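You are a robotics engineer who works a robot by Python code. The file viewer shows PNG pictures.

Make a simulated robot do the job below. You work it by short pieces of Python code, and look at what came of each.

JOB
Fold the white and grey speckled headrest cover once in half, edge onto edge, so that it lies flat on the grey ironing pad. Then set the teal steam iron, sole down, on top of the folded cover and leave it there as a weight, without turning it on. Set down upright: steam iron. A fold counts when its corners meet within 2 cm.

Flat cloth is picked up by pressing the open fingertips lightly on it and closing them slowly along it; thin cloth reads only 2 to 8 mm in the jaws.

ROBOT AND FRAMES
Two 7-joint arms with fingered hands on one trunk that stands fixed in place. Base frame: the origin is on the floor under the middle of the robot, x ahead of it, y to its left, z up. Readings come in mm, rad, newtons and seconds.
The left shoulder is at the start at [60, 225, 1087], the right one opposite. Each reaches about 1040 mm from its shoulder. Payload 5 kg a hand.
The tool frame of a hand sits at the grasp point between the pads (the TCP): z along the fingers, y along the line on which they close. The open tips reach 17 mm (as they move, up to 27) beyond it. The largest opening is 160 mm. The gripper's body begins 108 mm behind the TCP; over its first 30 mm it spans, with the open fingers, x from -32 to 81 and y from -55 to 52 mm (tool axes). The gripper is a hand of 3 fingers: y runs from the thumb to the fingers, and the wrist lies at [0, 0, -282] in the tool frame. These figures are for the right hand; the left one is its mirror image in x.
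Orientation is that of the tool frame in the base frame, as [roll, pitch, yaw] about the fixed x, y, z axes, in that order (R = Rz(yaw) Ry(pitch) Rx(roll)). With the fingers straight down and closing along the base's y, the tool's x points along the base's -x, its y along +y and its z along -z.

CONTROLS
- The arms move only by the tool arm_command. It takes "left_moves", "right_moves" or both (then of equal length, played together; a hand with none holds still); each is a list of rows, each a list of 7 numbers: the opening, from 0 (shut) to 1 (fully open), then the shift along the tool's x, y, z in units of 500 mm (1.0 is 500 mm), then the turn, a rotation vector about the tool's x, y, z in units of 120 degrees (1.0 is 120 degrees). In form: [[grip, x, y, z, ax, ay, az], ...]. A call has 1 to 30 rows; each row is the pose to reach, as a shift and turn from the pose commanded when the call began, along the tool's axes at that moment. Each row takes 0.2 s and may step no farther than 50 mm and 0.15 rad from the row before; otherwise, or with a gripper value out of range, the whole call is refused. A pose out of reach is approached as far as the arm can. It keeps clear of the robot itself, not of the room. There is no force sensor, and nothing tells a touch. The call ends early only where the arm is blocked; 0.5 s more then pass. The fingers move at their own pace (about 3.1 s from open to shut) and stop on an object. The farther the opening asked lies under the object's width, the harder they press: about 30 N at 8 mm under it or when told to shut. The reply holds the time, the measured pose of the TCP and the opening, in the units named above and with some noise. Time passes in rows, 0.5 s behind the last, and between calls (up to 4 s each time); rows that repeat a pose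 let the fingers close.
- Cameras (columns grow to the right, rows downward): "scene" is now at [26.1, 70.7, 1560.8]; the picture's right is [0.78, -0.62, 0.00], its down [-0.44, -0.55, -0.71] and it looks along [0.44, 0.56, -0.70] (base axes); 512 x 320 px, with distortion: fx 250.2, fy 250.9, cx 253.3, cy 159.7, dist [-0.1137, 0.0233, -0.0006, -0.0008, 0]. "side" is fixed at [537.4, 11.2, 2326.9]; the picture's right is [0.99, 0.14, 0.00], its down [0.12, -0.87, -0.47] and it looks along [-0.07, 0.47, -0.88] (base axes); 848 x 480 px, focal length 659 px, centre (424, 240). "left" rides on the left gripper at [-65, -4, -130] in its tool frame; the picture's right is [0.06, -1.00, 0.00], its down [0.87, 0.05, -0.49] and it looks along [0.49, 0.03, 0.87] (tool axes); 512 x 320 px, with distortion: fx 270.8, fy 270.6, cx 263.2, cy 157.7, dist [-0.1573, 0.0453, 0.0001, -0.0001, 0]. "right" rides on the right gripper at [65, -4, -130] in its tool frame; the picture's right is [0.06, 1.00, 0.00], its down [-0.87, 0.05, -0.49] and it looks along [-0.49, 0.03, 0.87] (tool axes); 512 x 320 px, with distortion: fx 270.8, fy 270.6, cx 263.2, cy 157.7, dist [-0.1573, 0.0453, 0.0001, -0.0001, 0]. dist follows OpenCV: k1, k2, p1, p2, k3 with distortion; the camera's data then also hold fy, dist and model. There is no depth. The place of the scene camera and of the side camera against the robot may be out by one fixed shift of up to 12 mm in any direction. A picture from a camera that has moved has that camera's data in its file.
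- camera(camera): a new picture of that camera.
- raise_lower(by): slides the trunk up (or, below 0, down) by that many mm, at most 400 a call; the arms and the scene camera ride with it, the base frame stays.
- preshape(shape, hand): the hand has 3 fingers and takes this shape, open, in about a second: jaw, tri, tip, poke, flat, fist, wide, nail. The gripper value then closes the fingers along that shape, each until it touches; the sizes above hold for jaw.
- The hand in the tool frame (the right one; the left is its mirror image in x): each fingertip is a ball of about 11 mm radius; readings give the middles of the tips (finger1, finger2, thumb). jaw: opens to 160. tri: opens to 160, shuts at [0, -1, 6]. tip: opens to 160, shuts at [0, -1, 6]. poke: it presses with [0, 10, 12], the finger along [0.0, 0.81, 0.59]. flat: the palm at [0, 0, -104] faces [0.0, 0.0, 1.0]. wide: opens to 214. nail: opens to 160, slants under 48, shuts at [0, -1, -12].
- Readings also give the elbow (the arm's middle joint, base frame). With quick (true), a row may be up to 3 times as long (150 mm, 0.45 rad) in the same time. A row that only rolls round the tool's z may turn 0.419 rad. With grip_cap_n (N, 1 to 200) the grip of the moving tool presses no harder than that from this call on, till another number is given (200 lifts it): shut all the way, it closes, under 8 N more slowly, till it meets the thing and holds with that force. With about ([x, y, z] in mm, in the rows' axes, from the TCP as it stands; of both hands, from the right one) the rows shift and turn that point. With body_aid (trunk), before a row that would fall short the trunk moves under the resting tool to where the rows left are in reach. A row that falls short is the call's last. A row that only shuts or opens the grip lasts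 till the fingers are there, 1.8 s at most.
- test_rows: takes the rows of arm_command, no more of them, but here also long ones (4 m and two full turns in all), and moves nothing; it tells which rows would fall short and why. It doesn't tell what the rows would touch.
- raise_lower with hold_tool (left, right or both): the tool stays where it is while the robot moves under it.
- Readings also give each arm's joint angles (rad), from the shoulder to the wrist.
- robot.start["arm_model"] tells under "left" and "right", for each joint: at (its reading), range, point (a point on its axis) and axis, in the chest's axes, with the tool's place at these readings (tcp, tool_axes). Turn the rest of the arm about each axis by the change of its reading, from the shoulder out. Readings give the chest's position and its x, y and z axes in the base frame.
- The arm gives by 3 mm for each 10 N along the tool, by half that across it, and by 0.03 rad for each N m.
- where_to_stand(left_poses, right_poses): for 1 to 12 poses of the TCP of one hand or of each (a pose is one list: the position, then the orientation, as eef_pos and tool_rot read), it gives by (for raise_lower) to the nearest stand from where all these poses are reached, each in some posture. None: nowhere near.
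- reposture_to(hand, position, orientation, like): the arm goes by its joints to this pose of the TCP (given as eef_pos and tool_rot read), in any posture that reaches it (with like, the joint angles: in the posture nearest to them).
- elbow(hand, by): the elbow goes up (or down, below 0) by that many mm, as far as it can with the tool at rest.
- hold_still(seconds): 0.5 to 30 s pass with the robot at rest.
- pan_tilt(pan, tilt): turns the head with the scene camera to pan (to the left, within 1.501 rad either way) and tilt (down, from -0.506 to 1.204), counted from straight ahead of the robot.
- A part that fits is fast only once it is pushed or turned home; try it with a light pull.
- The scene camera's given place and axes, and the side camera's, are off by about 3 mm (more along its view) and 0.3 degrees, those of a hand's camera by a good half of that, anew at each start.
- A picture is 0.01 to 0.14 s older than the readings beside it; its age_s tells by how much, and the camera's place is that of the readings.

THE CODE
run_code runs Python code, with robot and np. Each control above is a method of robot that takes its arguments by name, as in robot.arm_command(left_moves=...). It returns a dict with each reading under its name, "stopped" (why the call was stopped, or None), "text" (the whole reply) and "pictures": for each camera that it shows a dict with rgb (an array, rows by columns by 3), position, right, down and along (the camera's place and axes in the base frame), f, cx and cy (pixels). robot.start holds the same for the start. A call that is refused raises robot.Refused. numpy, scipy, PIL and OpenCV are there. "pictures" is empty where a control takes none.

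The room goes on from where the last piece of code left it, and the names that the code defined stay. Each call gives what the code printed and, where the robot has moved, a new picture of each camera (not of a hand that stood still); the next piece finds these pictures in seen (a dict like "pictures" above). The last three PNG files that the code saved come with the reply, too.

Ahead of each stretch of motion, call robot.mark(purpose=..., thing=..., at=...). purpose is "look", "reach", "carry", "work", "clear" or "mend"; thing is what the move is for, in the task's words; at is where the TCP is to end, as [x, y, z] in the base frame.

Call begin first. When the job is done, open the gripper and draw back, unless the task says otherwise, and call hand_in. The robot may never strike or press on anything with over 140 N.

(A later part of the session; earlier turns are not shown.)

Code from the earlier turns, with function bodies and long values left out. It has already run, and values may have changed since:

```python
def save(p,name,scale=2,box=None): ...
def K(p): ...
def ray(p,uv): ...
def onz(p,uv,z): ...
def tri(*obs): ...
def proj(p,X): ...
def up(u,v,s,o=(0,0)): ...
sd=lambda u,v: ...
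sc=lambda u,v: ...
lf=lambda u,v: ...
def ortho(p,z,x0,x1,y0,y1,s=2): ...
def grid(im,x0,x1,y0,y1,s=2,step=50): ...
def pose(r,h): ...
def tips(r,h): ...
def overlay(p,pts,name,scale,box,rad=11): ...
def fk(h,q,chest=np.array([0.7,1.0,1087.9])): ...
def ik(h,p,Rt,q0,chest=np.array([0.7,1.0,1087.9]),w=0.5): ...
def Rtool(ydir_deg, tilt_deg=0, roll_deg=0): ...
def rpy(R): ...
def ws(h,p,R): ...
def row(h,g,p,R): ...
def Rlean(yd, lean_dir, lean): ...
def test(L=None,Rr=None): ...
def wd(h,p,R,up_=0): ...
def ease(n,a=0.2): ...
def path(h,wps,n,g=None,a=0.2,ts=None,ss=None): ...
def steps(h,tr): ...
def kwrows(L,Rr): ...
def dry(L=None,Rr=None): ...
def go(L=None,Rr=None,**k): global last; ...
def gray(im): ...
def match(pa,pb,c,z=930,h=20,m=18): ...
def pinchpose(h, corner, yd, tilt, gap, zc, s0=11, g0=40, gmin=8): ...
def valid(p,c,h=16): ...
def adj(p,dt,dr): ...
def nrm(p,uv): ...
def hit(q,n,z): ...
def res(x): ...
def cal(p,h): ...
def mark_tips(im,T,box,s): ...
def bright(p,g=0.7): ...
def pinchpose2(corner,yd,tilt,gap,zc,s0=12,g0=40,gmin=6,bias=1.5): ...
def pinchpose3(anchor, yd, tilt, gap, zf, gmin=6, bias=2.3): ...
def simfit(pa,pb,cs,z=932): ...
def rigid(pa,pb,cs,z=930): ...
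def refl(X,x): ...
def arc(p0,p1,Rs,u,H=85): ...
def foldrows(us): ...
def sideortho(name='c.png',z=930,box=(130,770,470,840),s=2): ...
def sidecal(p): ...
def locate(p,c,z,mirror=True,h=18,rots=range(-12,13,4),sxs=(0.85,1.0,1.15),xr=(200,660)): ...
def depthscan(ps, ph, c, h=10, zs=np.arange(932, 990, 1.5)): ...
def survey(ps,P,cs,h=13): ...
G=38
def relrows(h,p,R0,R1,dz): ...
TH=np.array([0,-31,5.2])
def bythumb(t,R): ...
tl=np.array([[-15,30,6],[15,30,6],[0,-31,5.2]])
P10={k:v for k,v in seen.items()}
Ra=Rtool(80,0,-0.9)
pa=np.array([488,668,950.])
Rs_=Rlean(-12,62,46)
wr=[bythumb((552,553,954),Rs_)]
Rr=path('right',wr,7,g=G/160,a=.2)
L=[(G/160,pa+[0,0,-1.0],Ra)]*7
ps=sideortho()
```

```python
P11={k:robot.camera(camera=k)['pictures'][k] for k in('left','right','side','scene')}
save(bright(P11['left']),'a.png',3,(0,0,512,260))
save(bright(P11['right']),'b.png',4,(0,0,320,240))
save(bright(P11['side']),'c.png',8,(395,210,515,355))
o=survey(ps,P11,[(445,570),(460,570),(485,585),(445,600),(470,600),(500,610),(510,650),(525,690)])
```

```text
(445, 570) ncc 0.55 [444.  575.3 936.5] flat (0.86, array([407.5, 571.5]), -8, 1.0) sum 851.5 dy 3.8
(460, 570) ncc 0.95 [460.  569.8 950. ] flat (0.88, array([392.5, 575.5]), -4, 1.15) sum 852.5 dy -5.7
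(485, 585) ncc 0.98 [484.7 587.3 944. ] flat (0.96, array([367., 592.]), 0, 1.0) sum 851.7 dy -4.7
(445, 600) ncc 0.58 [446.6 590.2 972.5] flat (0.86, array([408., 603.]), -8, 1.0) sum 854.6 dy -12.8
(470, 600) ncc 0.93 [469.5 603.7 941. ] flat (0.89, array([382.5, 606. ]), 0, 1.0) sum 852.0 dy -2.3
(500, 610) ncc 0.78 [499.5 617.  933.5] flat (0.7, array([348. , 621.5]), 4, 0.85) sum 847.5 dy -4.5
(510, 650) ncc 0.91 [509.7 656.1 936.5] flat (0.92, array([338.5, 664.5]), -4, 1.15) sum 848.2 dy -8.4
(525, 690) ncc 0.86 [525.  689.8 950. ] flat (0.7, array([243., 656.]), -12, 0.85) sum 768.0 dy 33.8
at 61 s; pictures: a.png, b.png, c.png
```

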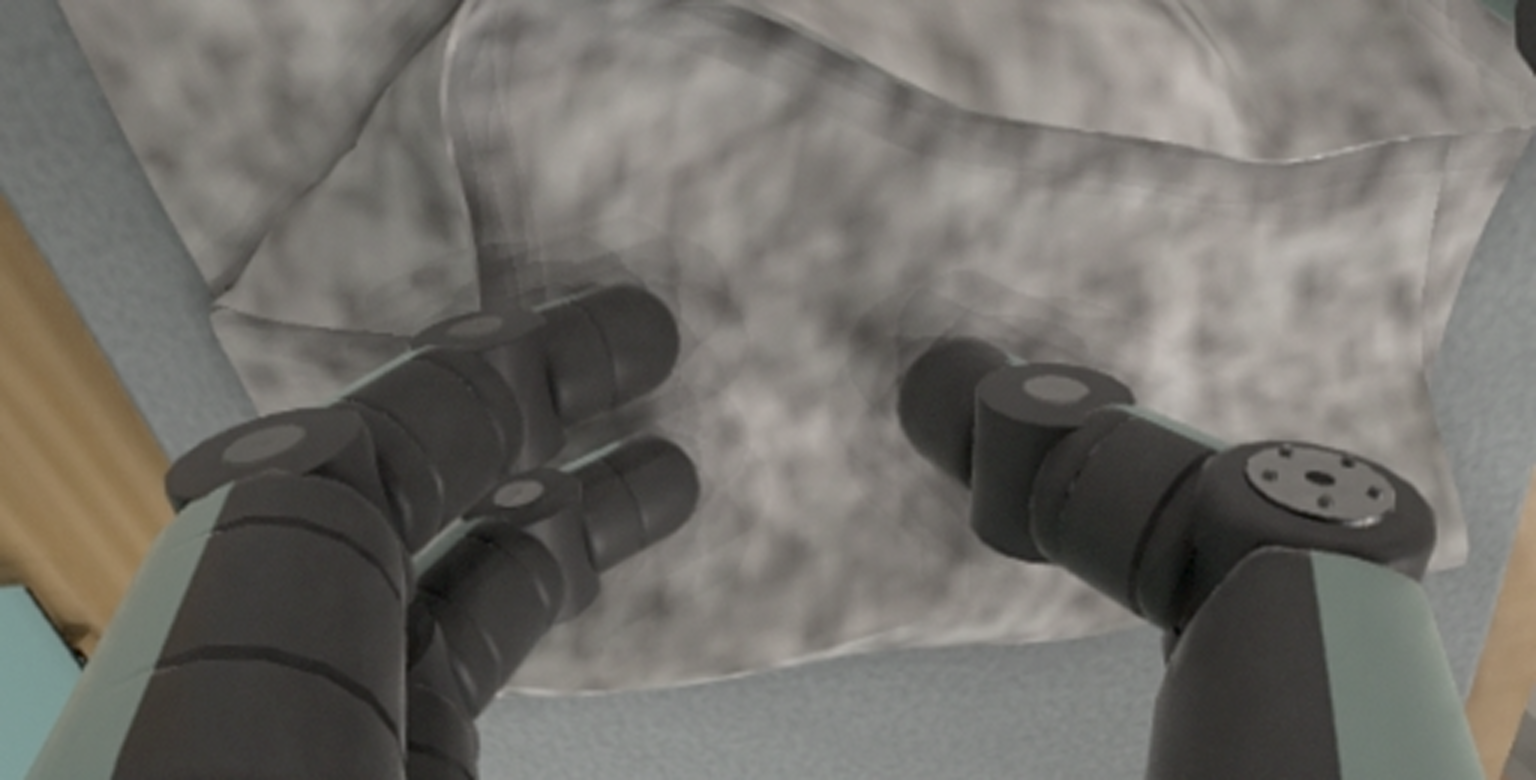

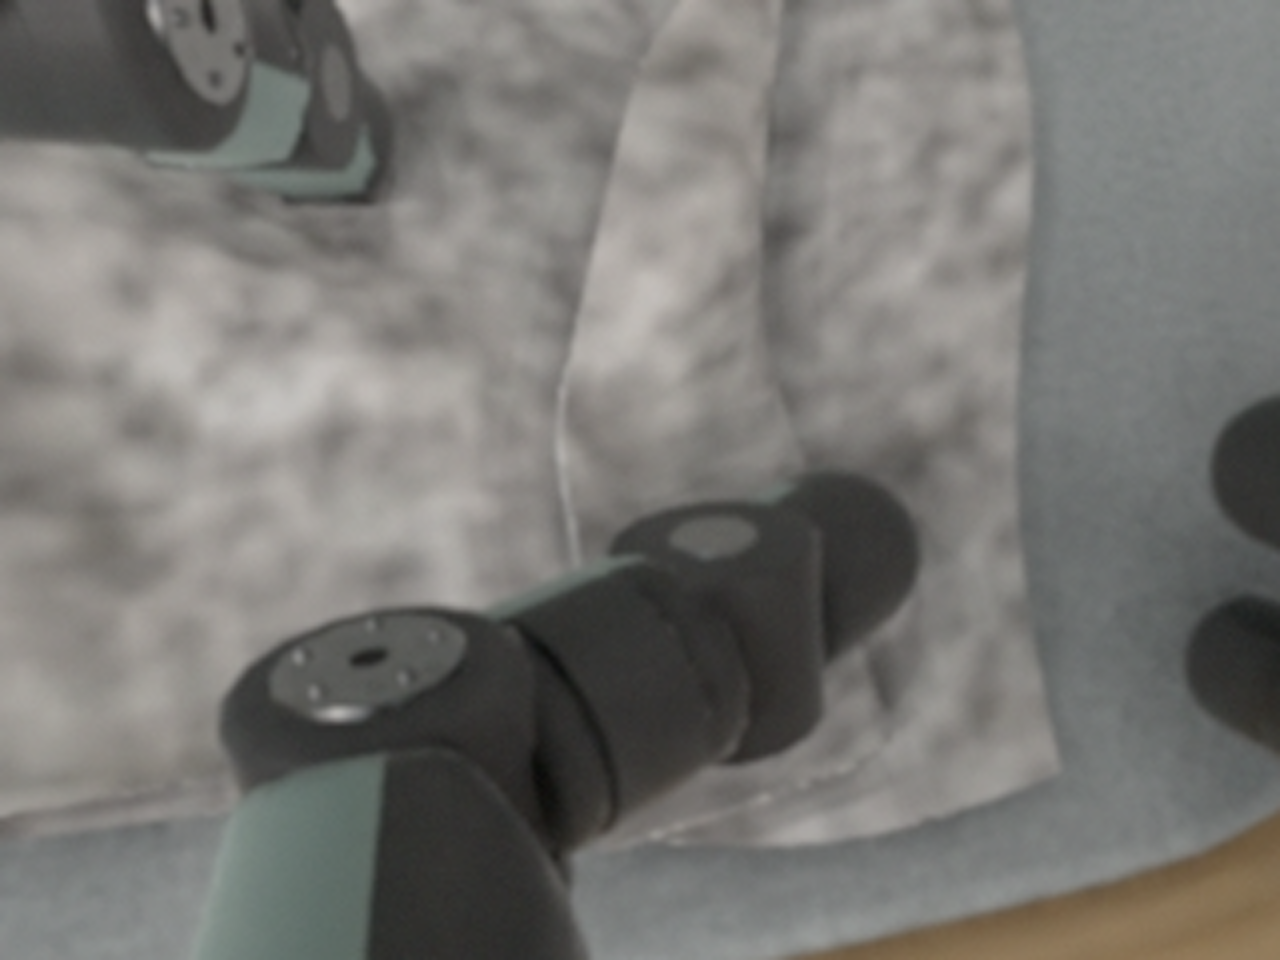

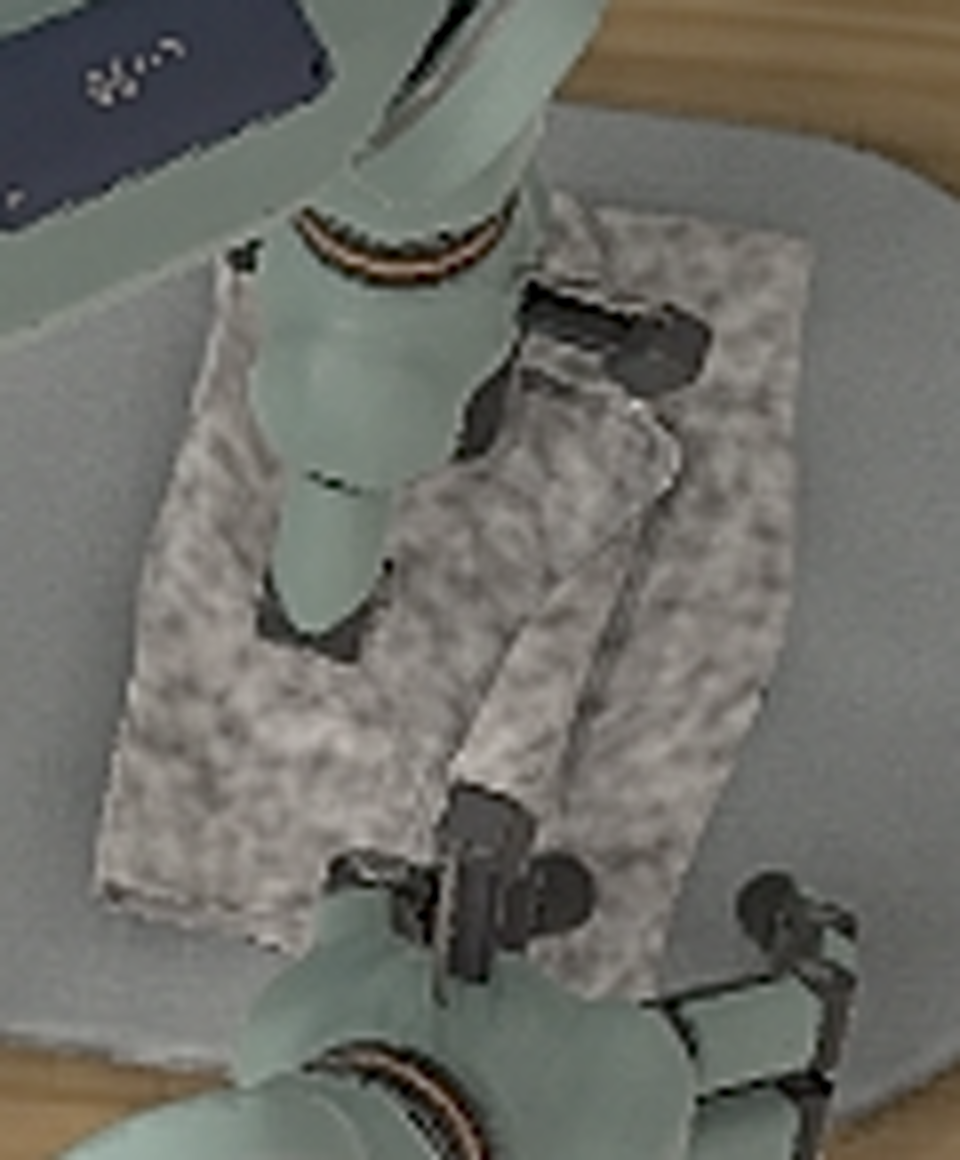

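```python
Rs2=Rlean(-8,64,50)
wr=[bythumb((545,556,984),Rlean(-11,62,48)),bythumb((492,586,975),Rs2)]
Rr=path('right',wr,8,g=G/160,a=.25)
print([(t[2]@TH+t[1]).round().tolist() for t in Rr],[round(wd('right',*t[1:])) for t in Rr],(tl@Rs2.T+wr[1][0]).round());dry(None,Rr)
robot.mark(purpose='mend',thing='headrest cover',at=wr[1][0].round().tolist())
r=go(None,Rr)
ps=sideortho()
P12={k:robot.camera(camera=k)['pictures'][k] for k in('left','right','side','scene')}
save(bright(P12['left']),'a.png',3,(0,0,512,260))
save(bright(P12['right']),'b.png',4,(100,0,420,260))
```

```text
[[552.0, 553.0, 958.0], [550.0, 554.0, 971.0], [545.0, 556.0, 984.0], [536.0, 561.0, 989.0], [524.0, 568.0, 988.0], [508.0, 577.0, 983.0], [496.0, 584.0, 977.0], [492.0, 586.0, 975.0]] [726, 724, 721, 718, 715, 713, 711, 710] [[ 550.  562.  978.]
 [ 550.  582. 1000.]
 [ 492.  586.  975.]]
R steps (np.float64(18.3), 0.019)
every row is in reach
right fingertips at the last pose, as now bent (base frame): [[550.0, 582.0, 999.0], [550.0, 561.0, 978.0], [492.0, 585.0, 975.0]]
right pos [518.3 574.9 985. ] err [-1.15 -0.13 -0.68] rot err deg [ 0.1  -0.11 -0.12] gap 38.3
   tips tool [[14.8, 30.2, 7.4], [-15.0, 29.8, 6.6], [-0.1, -31.2, 5.1]] 
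   tips base [[549.1, 582.8, 998.2], [548.7, 562.0, 976.9], [490.7, 585.9, 974.2]] elbow [249.8, 79.1, 1263.6] q [-1.073, 1.332, -0.119, 0.927, -0.028, 0.363, 1.007]
stopped None t 63.0 chest [0.8, -0.6, 1088.9]
at 63 s; pictures: scene, right, side, c.png, a.png, b.png
```

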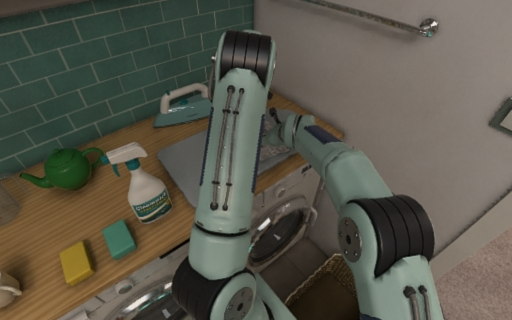

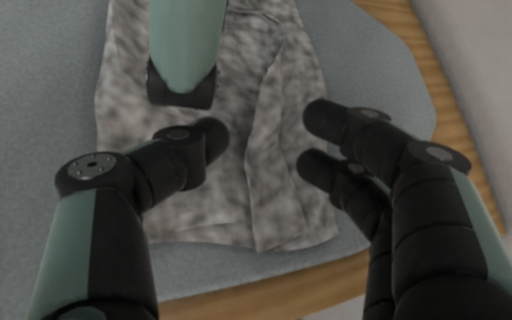

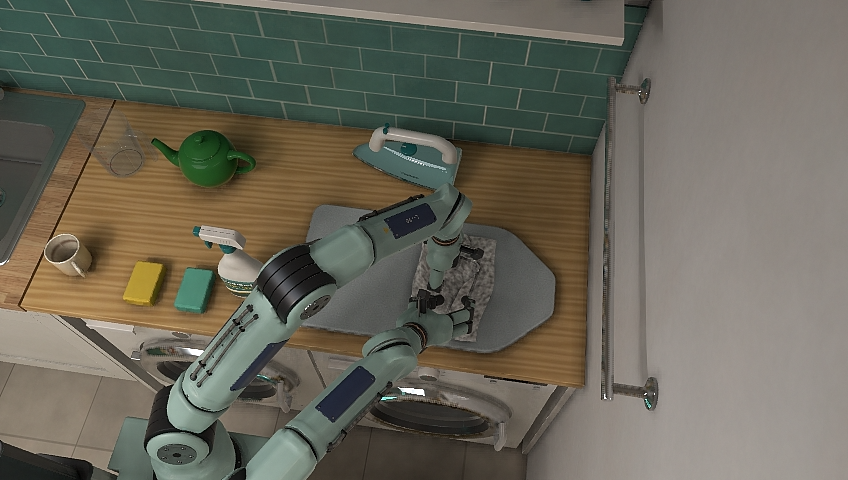

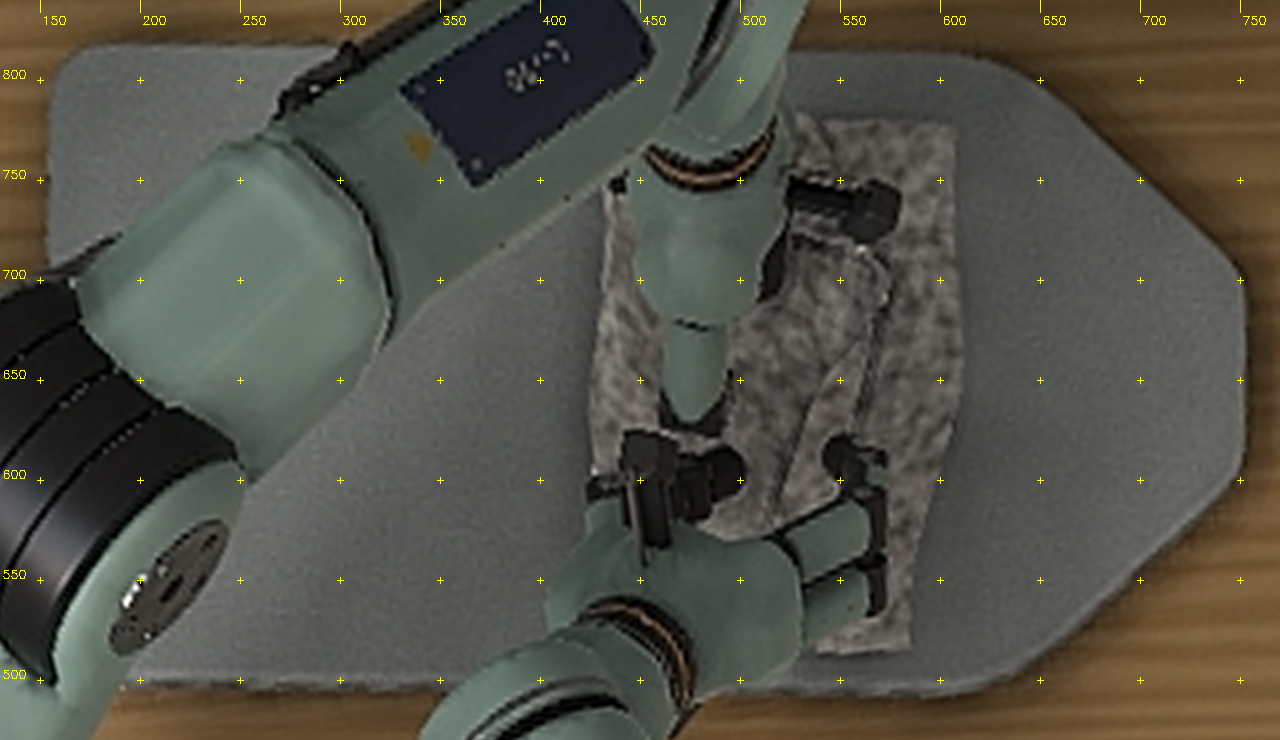

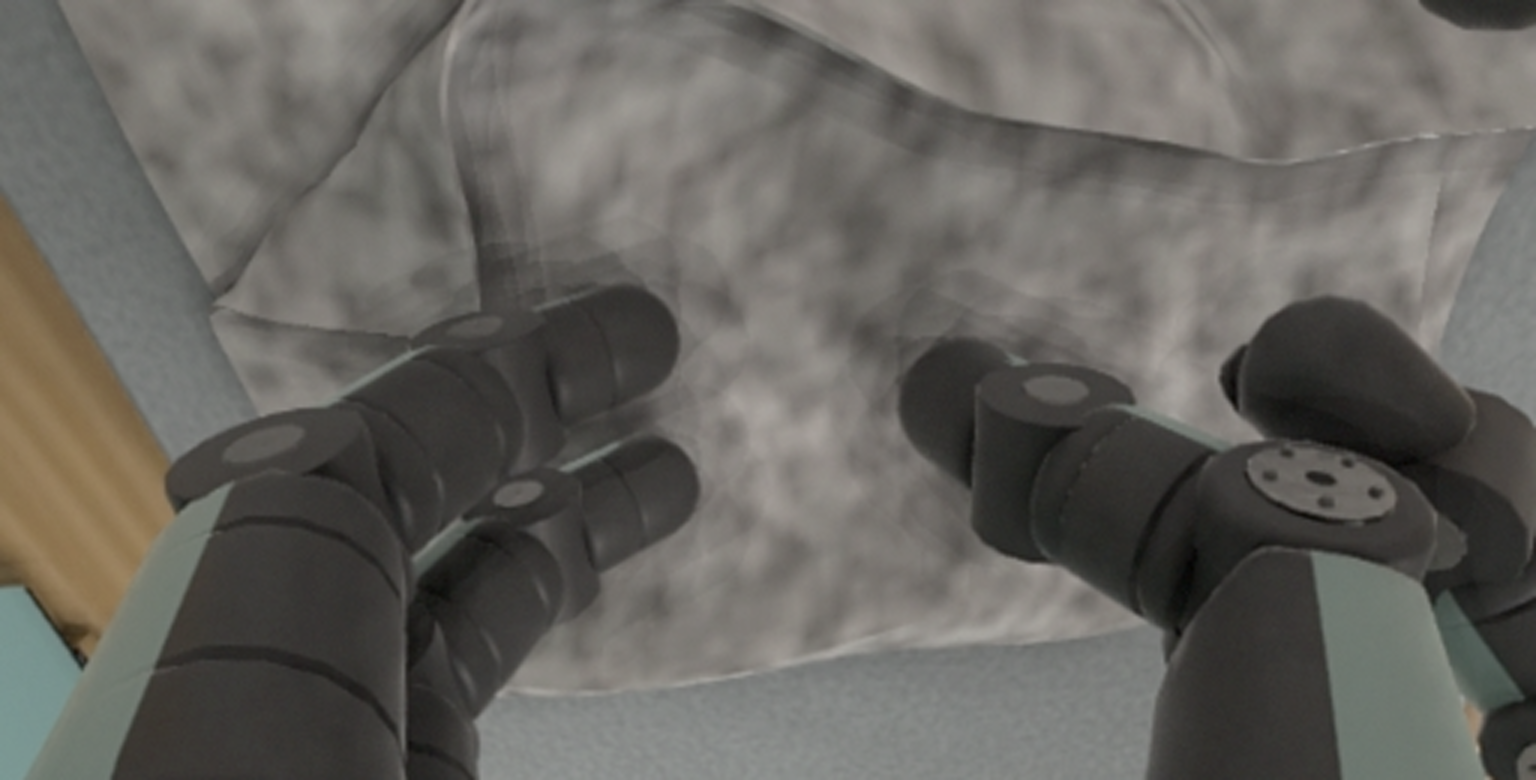

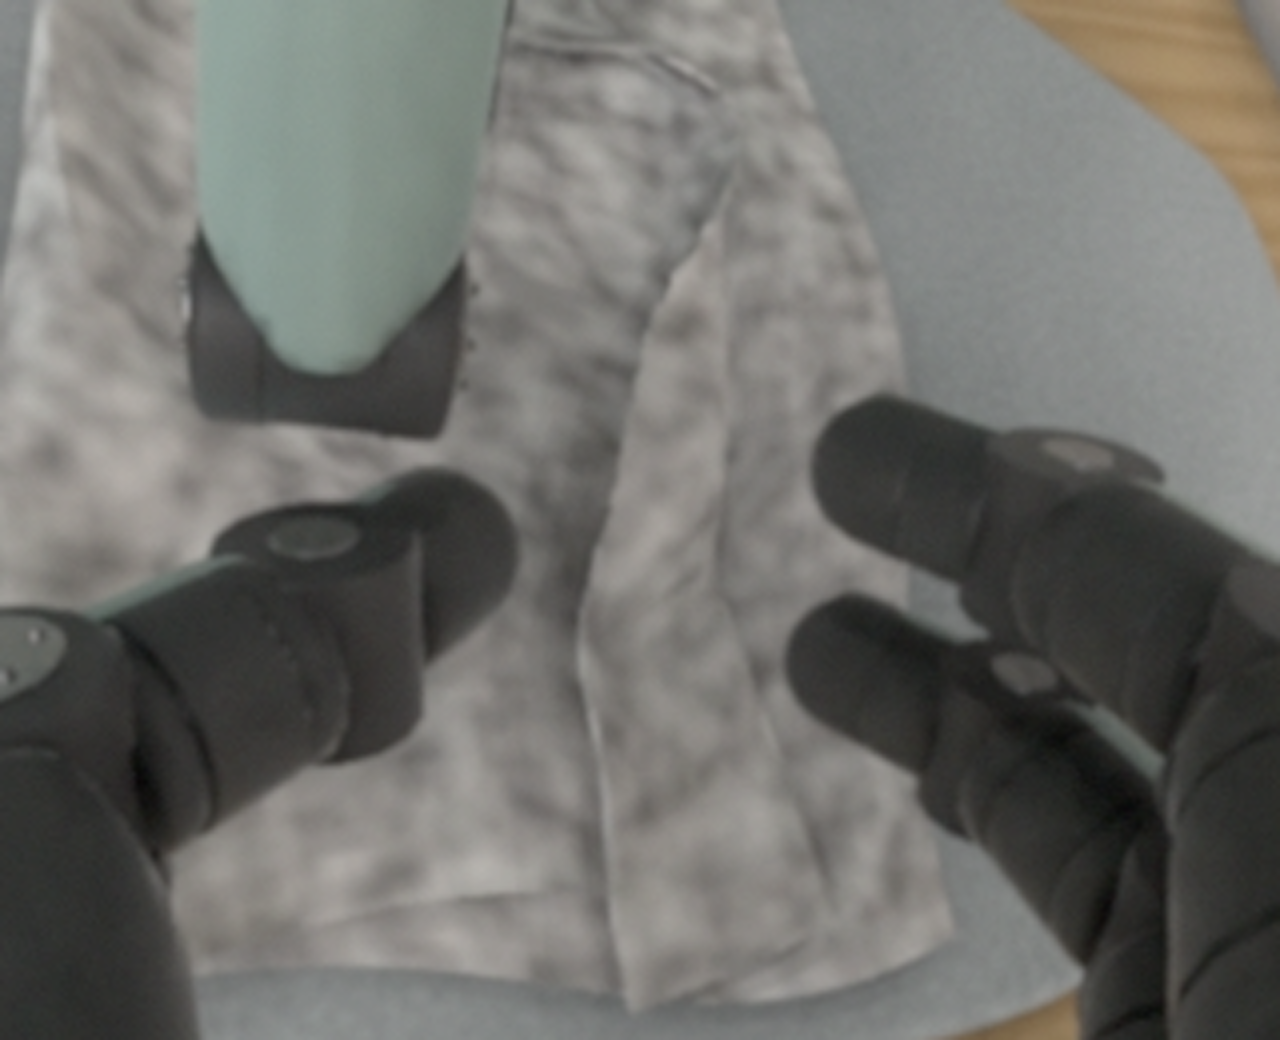

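```python
def curve3(pa,ca,pb,cb):
    cb=np.array(cb,float);t=np.r_[0,np.cumsum(np.linalg.norm(np.diff(cb,axis=0),axis=1))];tt=np.linspace(0,t[-1],300)
    cbb=np.stack([np.interp(tt,t,cb[:,0]),np.interp(tt,t,cb[:,1])],1)
    for uv in ca:
        zs=np.arange(928,985,.25);X=np.array([onz(pa,uv,z) for z in zs]);q=proj(pb,X)
        d=np.linalg.norm(q[:,None]-cbb[None],axis=2).min(1);i=d.argmin();print(X[i].round(1),round(d[i],1))
pl_,pr_=cal(P12['left'],'left'),cal(P12['right'],'right')
curve3(pl_,[up(u,v,3) for u,v in[(730,3),(850,55),(970,112),(1100,135),(1270,162),(1400,140),(1530,128)]],pr_,[up(u,v,4,(100,0)) for u,v in[(735,175),(715,225),(655,310),(620,430),(590,580),(580,650),(600,770),(615,900),(635,1010)]])
print('D edge')
curve3(pl_,[up(u,v,3) for u,v in[(465,5),(445,80),(455,160),(475,240),(480,310)]],pr_,[up(u,v,4,(100,0)) for u,v in[(715,95),(650,55),(600,45),(510,35)]])
print('crease near',[onz(pr_,up(u,v,4,(100,0)),938).round() for u,v in[(728,400),(720,590),(775,740),(830,910)]])
print('A tip',[onz(pr_,up(635,1010,4,(100,0)),z).round() for z in(938,945,952)],'B',onz(pr_,up(952,935,4,(100,0)),932))
print('D crease',[onz(pl_,up(u,v,3),938).round() for u,v in[(215,305),(330,175),(440,35)]],'D tip',[onz(pl_,up(480,312,3),z).round() for z in(938,945,952)])
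```

```text
[557.2 662.3 928. ] 1.4
[544.7 645.2 945. ] 1.5
[534.9 632.1 965.5] 3.1
[529.2 616.4 970. ] 0.0
[518.8 587.7 960. ] 0.1
[516.2 561.  951.5] 0.2
[514.4 540.1 953. ] 0.2
D edge
[566.5 699.  949.2] 0.1
[557.3 705.9 949.8] 0.1
[545.6 709.3 949.2] 0.1
[532.4 711.7 947.8] 0.1
[521.7 713.8 951.8] 7.4
crease near [array([560., 628., 938.]), array([549., 588., 938.]), array([553., 559., 938.]), array([556., 528., 938.])]
A tip [array([518., 519., 938.]), array([516., 519., 945.]), array([514., 520., 952.])] B [582.61 517.75 932.  ]
D crease [array([534., 773., 938.]), array([550., 738., 938.]), array([565., 709., 938.])] D tip [array([518., 721., 938.]), array([520., 717., 945.]), array([521., 714., 952.])]
at 63 s; pictures: none, as the robot has not moved
```

```python
G2=54;TH2=np.array([0,-12-G2/2,5.])
pts=[(497,584,966),(502,582,956),(506,581,950.5),(512,581,950),(519,581,951),(526,581,954),(532,581,958),(538,581,962),(545,580,964.5),(553,580,965),(560,579,963.5),(567,578,960),(574,577,955)]
Rr=[(G2/160,np.array(t,float)+[1,.4,.5]-Rs2@TH2,Rs2) for t in pts]
print([round(wd('right',*t[1:])) for t in Rr])
robot.mark(purpose='work',thing='headrest cover',at=Rr[-1][1].round().tolist())
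TR=Rr
r=go(None,TR[:7])
ps=sideortho()
P13={k:robot.camera(camera=k)['pictures'][k] for k in('left','right','side','scene')}
save(bright(P13['left']),'a.png',3,(0,0,512,260))
save(bright(P13['right']),'b.png',4,(100,0,420,260))
```

```text
[714, 714, 715, 718, 722, 726, 730, 734, 737, 742, 745, 748, 751]
right pos [566.9 568.3 968.6] err [-1.15 -0.36 -2.35] rot err deg [ 0.1  -0.11 -0.12] gap 54.1
   tips tool [[14.9, 38.0, 7.2], [-14.4, 37.3, 6.0], [0.5, -39.2, 4.9]] 
   tips base [[604.9, 574.3, 983.9], [604.2, 553.6, 963.1], [531.7, 581.5, 956.5]] elbow [287.2, 82.8, 1225.1] q [-0.981, 1.415, -0.07, 0.771, -0.052, 0.443, 0.902]
stopped None t 64.8 chest [0.6, -0.5, 1088.9]
at 65 s; pictures: scene, right, side, c.png, a.png, b.png
```

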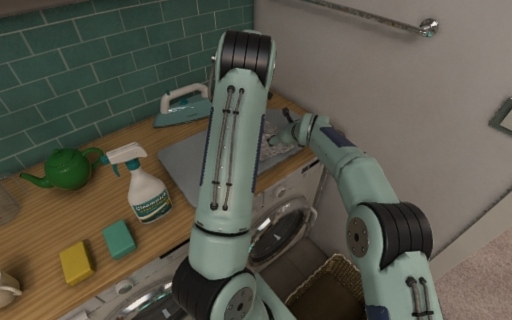

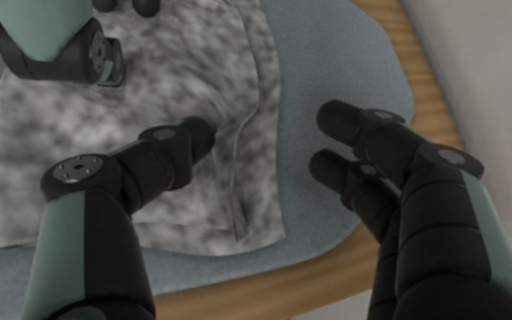

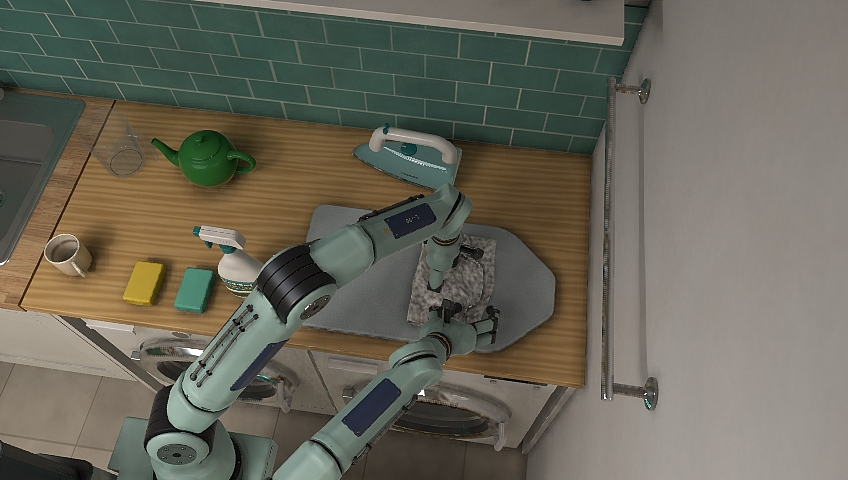

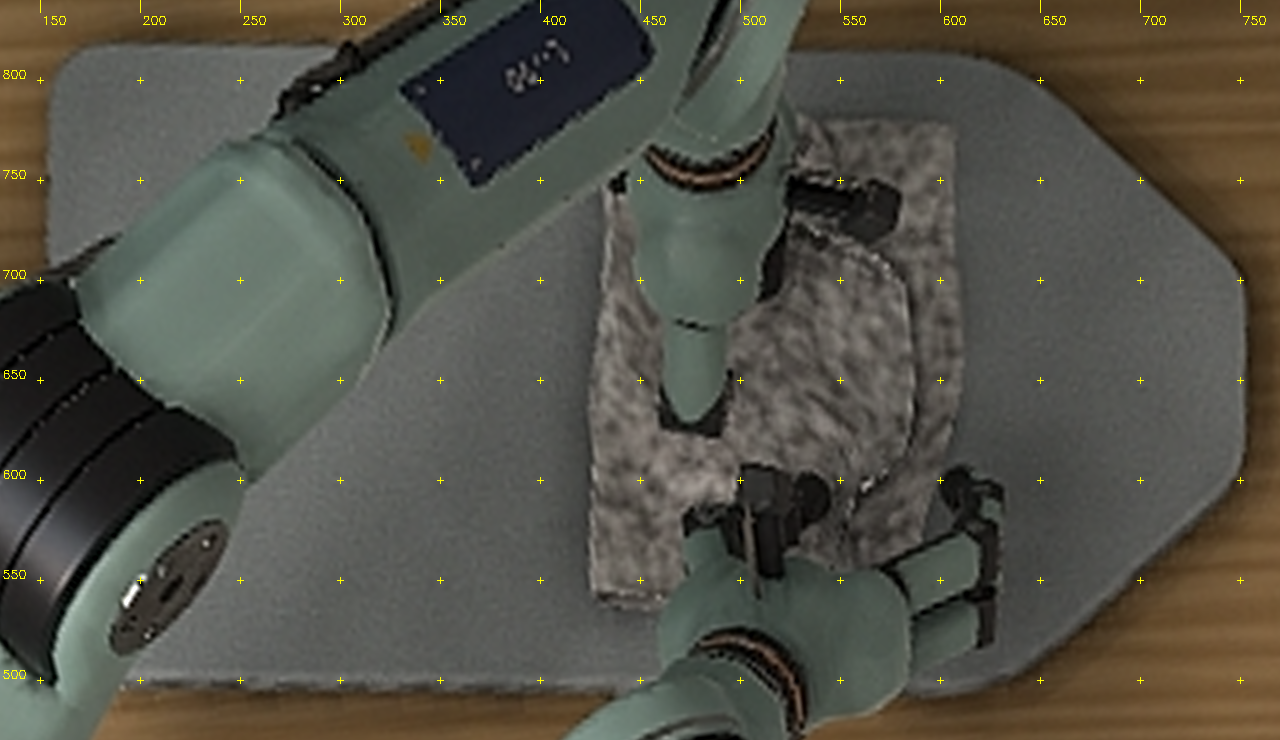

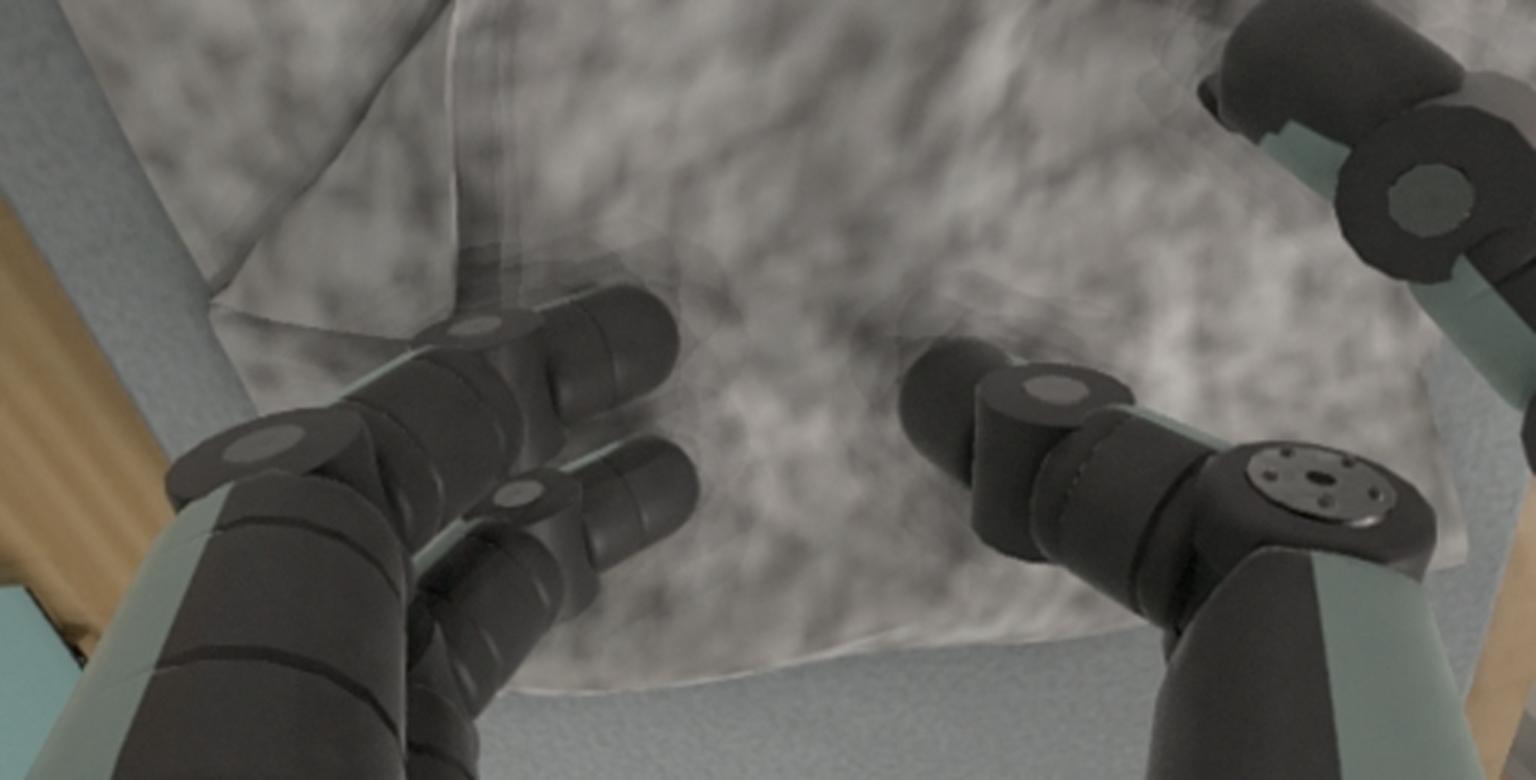

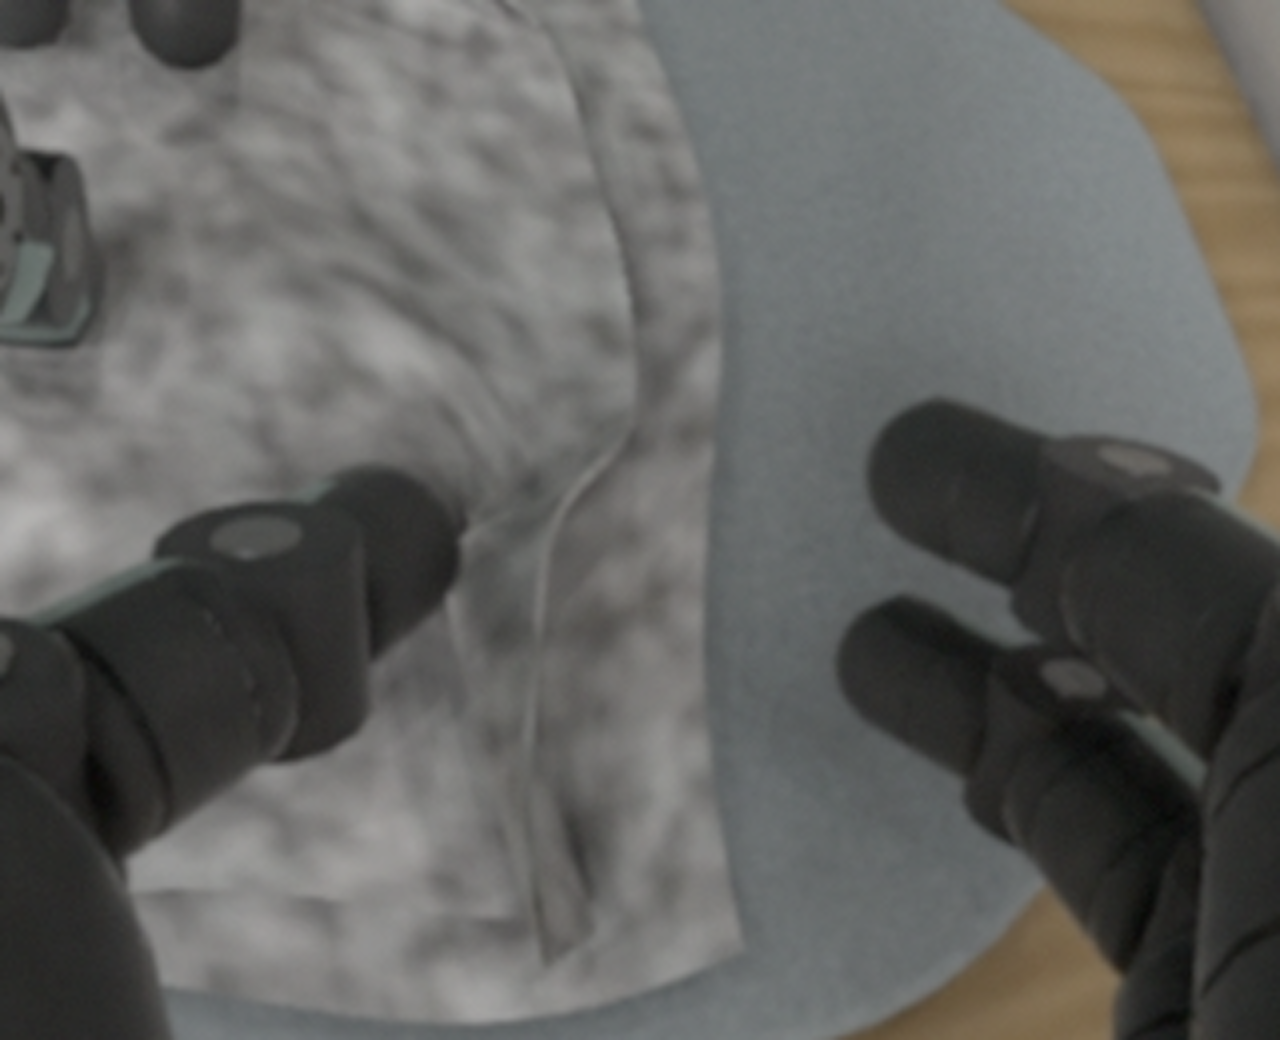

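```python
pts=[(538,577,962),(545,572,965),(553,567,966),(561,563,964.5),(569,560,961),(576,558,956)]
Rr=[(G2/160,np.array(t,float)+[1,.4,1]-Rs2@TH2,Rs2) for t in pts]
print([round(wd('right',*t[1:])) for t in Rr])
r=go(None,Rr)
def looks():
    global ps,PN
    ps=sideortho()
    PN={k:robot.camera(camera=k)['pictures'][k] for k in('left','right','side','scene')}
    save(bright(PN['left']),'a.png',3,(0,0,512,280))
    save(bright(PN['right']),'b.png',3,(0,0,512,280))
looks()
```

```text
[730, 731, 731, 733, 735, 737]
right pos [611.9 544.2 967.7] err [-0.15 -1.46 -1.75] rot err deg [ 0.1  -0.11 -0.12] gap 54.1
   tips tool [[14.9, 38.0, 7.2], [-14.4, 37.3, 6.0], [0.5, -39.2, 4.9]] 
   tips base [[649.9, 550.2, 983.0], [649.2, 529.5, 962.2], [576.7, 557.4, 955.6]] elbow [312.5, 65.3, 1209.6] q [-0.894, 1.433, -0.021, 0.702, -0.065, 0.497, 0.794]
stopped None t 66.7 chest [0.8, -0.5, 1088.9]
at 67 s; pictures: scene, right, side, c.png, a.png, b.png
```

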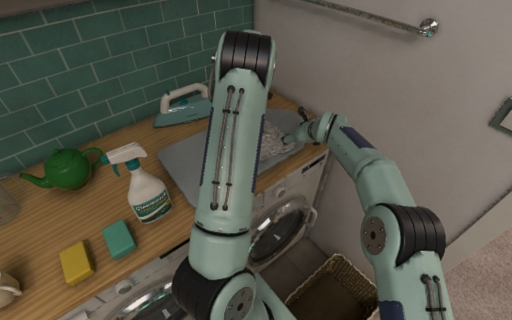

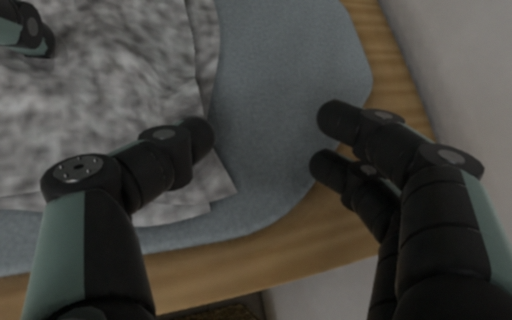

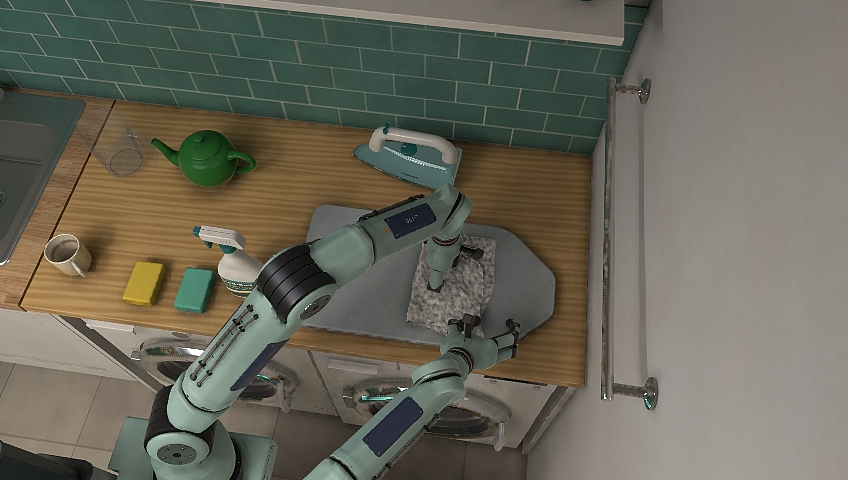

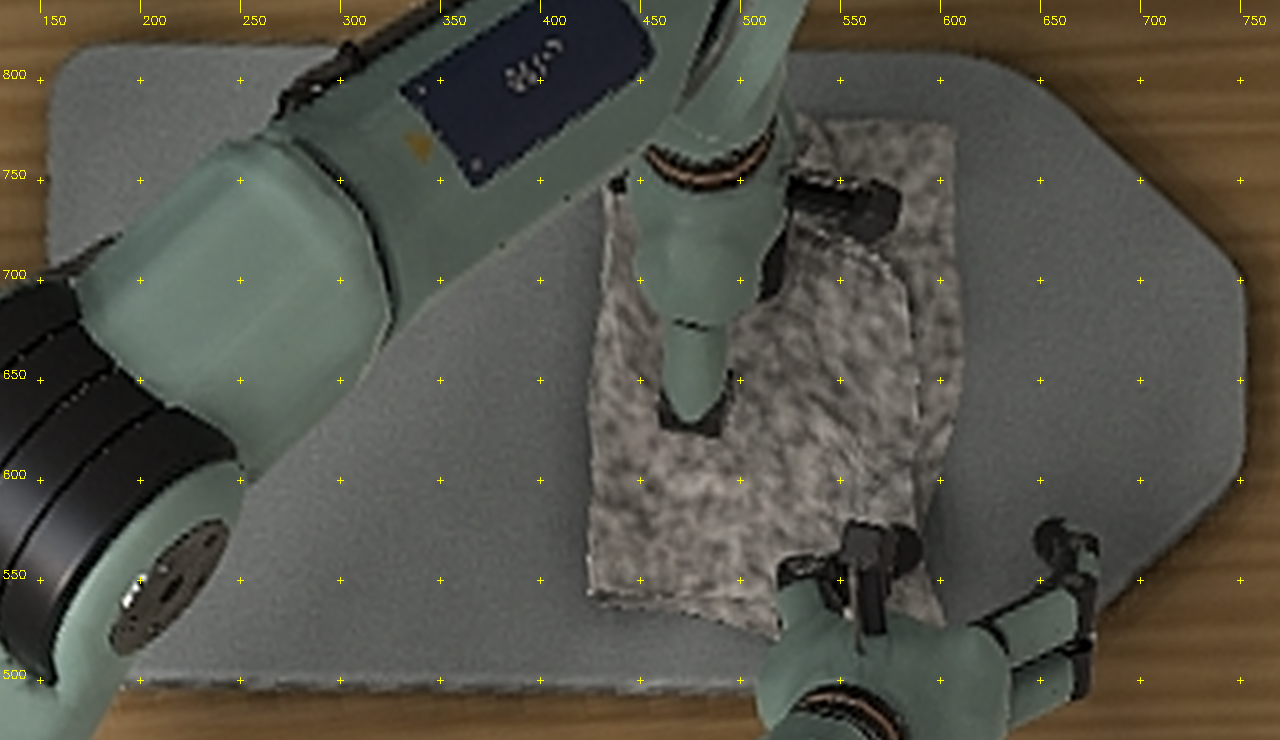

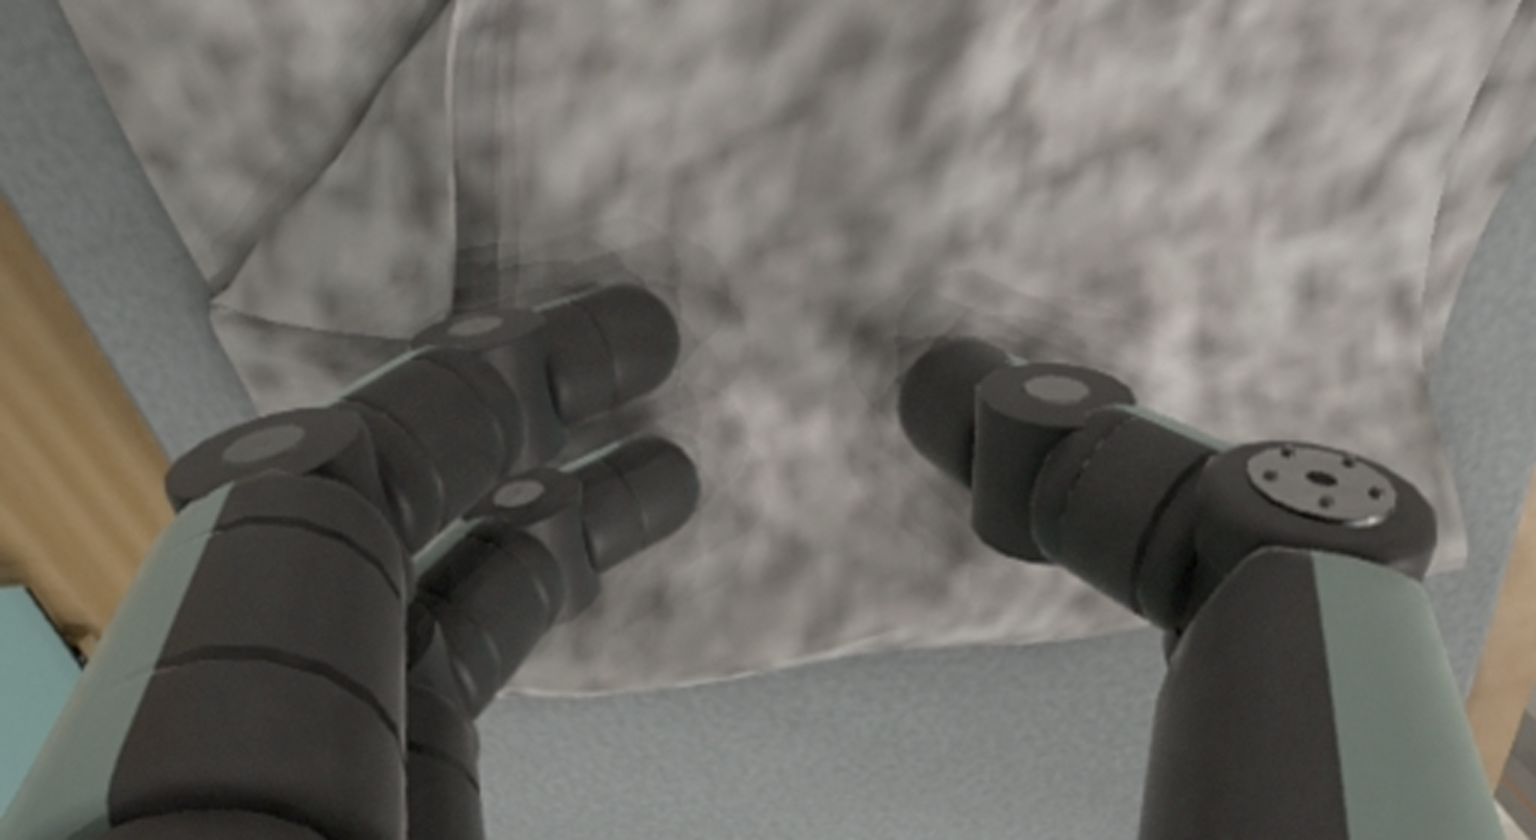

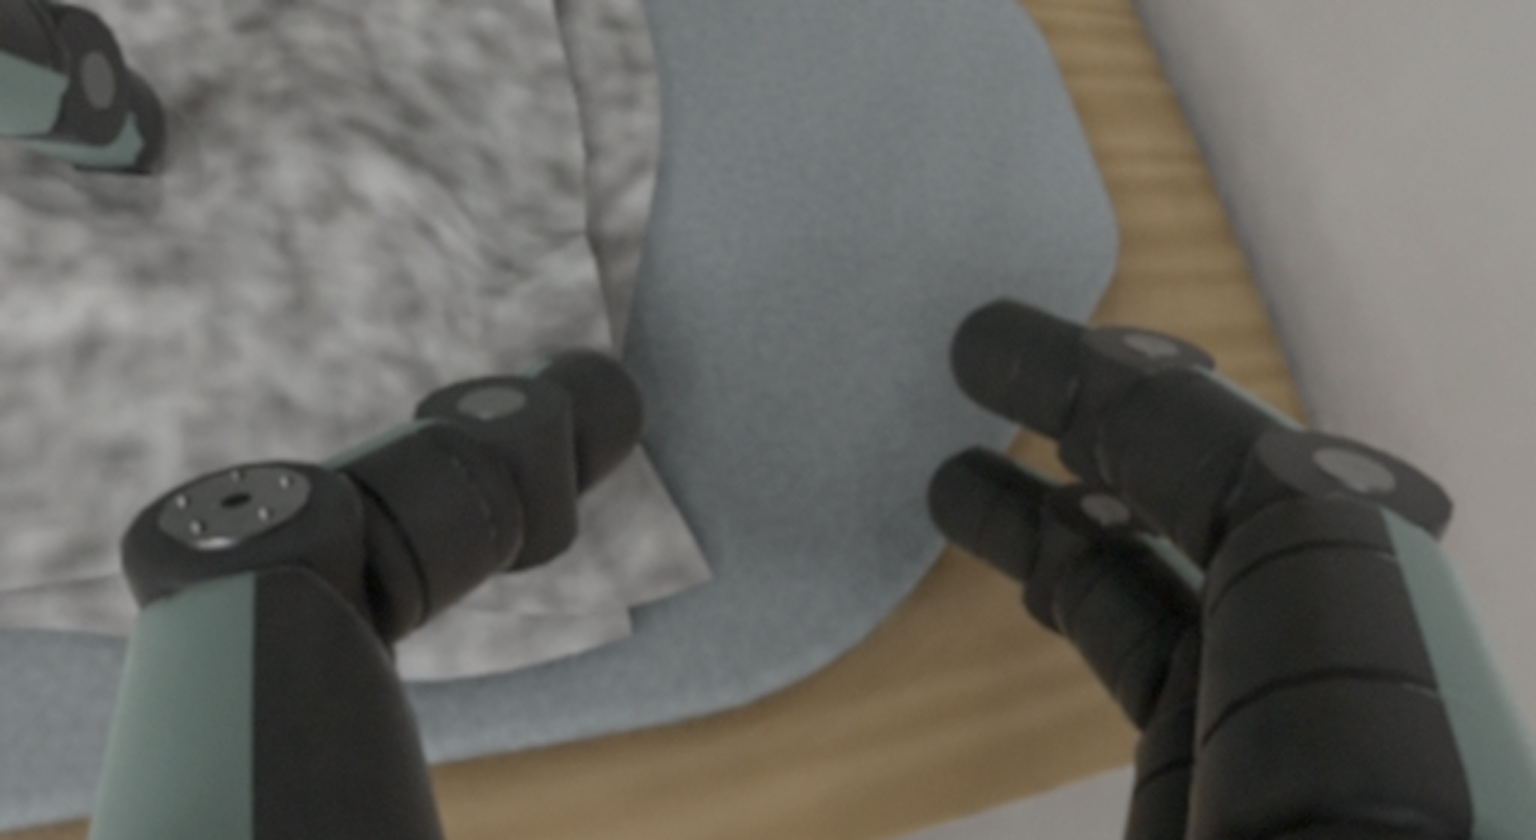

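```python
pr_=cal(PN['right'],'right');pl_=cal(PN['left'],'left')
print("A'",[onz(pr_,up(711,578,3),z).round(1) for z in(932,936,940)],'B',onz(pr_,up(632,635,3),932).round(1))
o=survey(ps,PN,[(445,570),(460,565),(480,565),(500,565),(445,600),(470,600),(500,600),(530,600),(560,610),(520,650),(560,660),(550,690)])
print('D tip',[onz(pl_,up(447,322,3),z).round() for z in(938,945,952,960)])
save(bright(PN['side']),'c.png',8,(395,210,515,355))
```

```text
A' [array([602.3, 526.1, 932. ]), array([601.4, 525.5, 936. ]), array([600.5, 524.9, 940. ])] B [584.1 516.9 932. ]
(445, 570) ncc 0.37 [443.7 577.1 932. ] flat (0.88, array([407., 572.]), -8, 1.0) sum 850.7 dy 5.1
(460, 565) ncc 0.52 [459.  571.5 933.5] flat (0.89, array([392.5, 570. ]), -4, 1.0) sum 851.5 dy 1.5
(480, 565) ncc 0.89 [479.4 570.3 936.5] flat (0.94, array([371. , 572.5]), -4, 1.0) sum 850.4 dy -2.2
(500, 565) ncc 0.93 [499.5 570.9 935. ] flat (0.95, array([351. , 573.5]), 0, 1.0) sum 850.5 dy -2.6
(445, 600) ncc 0.59 [446.6 590.2 972.5] flat (0.85, array([407.5, 603. ]), -8, 1.0) sum 854.1 dy -12.8
(470, 600) ncc 0.52 [469.2 606.2 935. ] flat (0.89, array([382., 606.]), 0, 1.0) sum 851.2 dy 0.2
(500, 600) ncc 0.91 [499.4 607.5 932. ] flat (0.78, array([350. , 608.5]), 8, 1.15) sum 849.4 dy -1.0
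(530, 600) ncc 0.98 [529.8 606.9 933.5] flat (0.95, array([318. , 612.5]), 4, 1.0) sum 847.8 dy -5.6
(560, 610) ncc 0.94 [560.1 614.4 939.5] flat (0.67, array([281.5, 630.5]), -12, 1.15) sum 841.6 dy -16.1
(520, 650) ncc 0.95 [519.7 658.2 932. ] flat (0.91, array([327.5, 665.5]), -4, 1.15) sum 847.2 dy -7.3
(560, 660) ncc 0.97 [560.2 668.3 932. ] flat (0.94, array([287.5, 683.5]), -4, 1.15) sum 847.7 dy -15.2
(550, 690) ncc 0.4 [550.1 695.7 938. ] flat (0.78, array([301.5, 713.5]), -4, 1.15) sum 851.6 dy -17.8
D tip [array([518., 728., 938.]), array([520., 724., 945.]), array([521., 720., 952.]), array([523., 716., 960.])]
at 67 s; pictures: c.png
```

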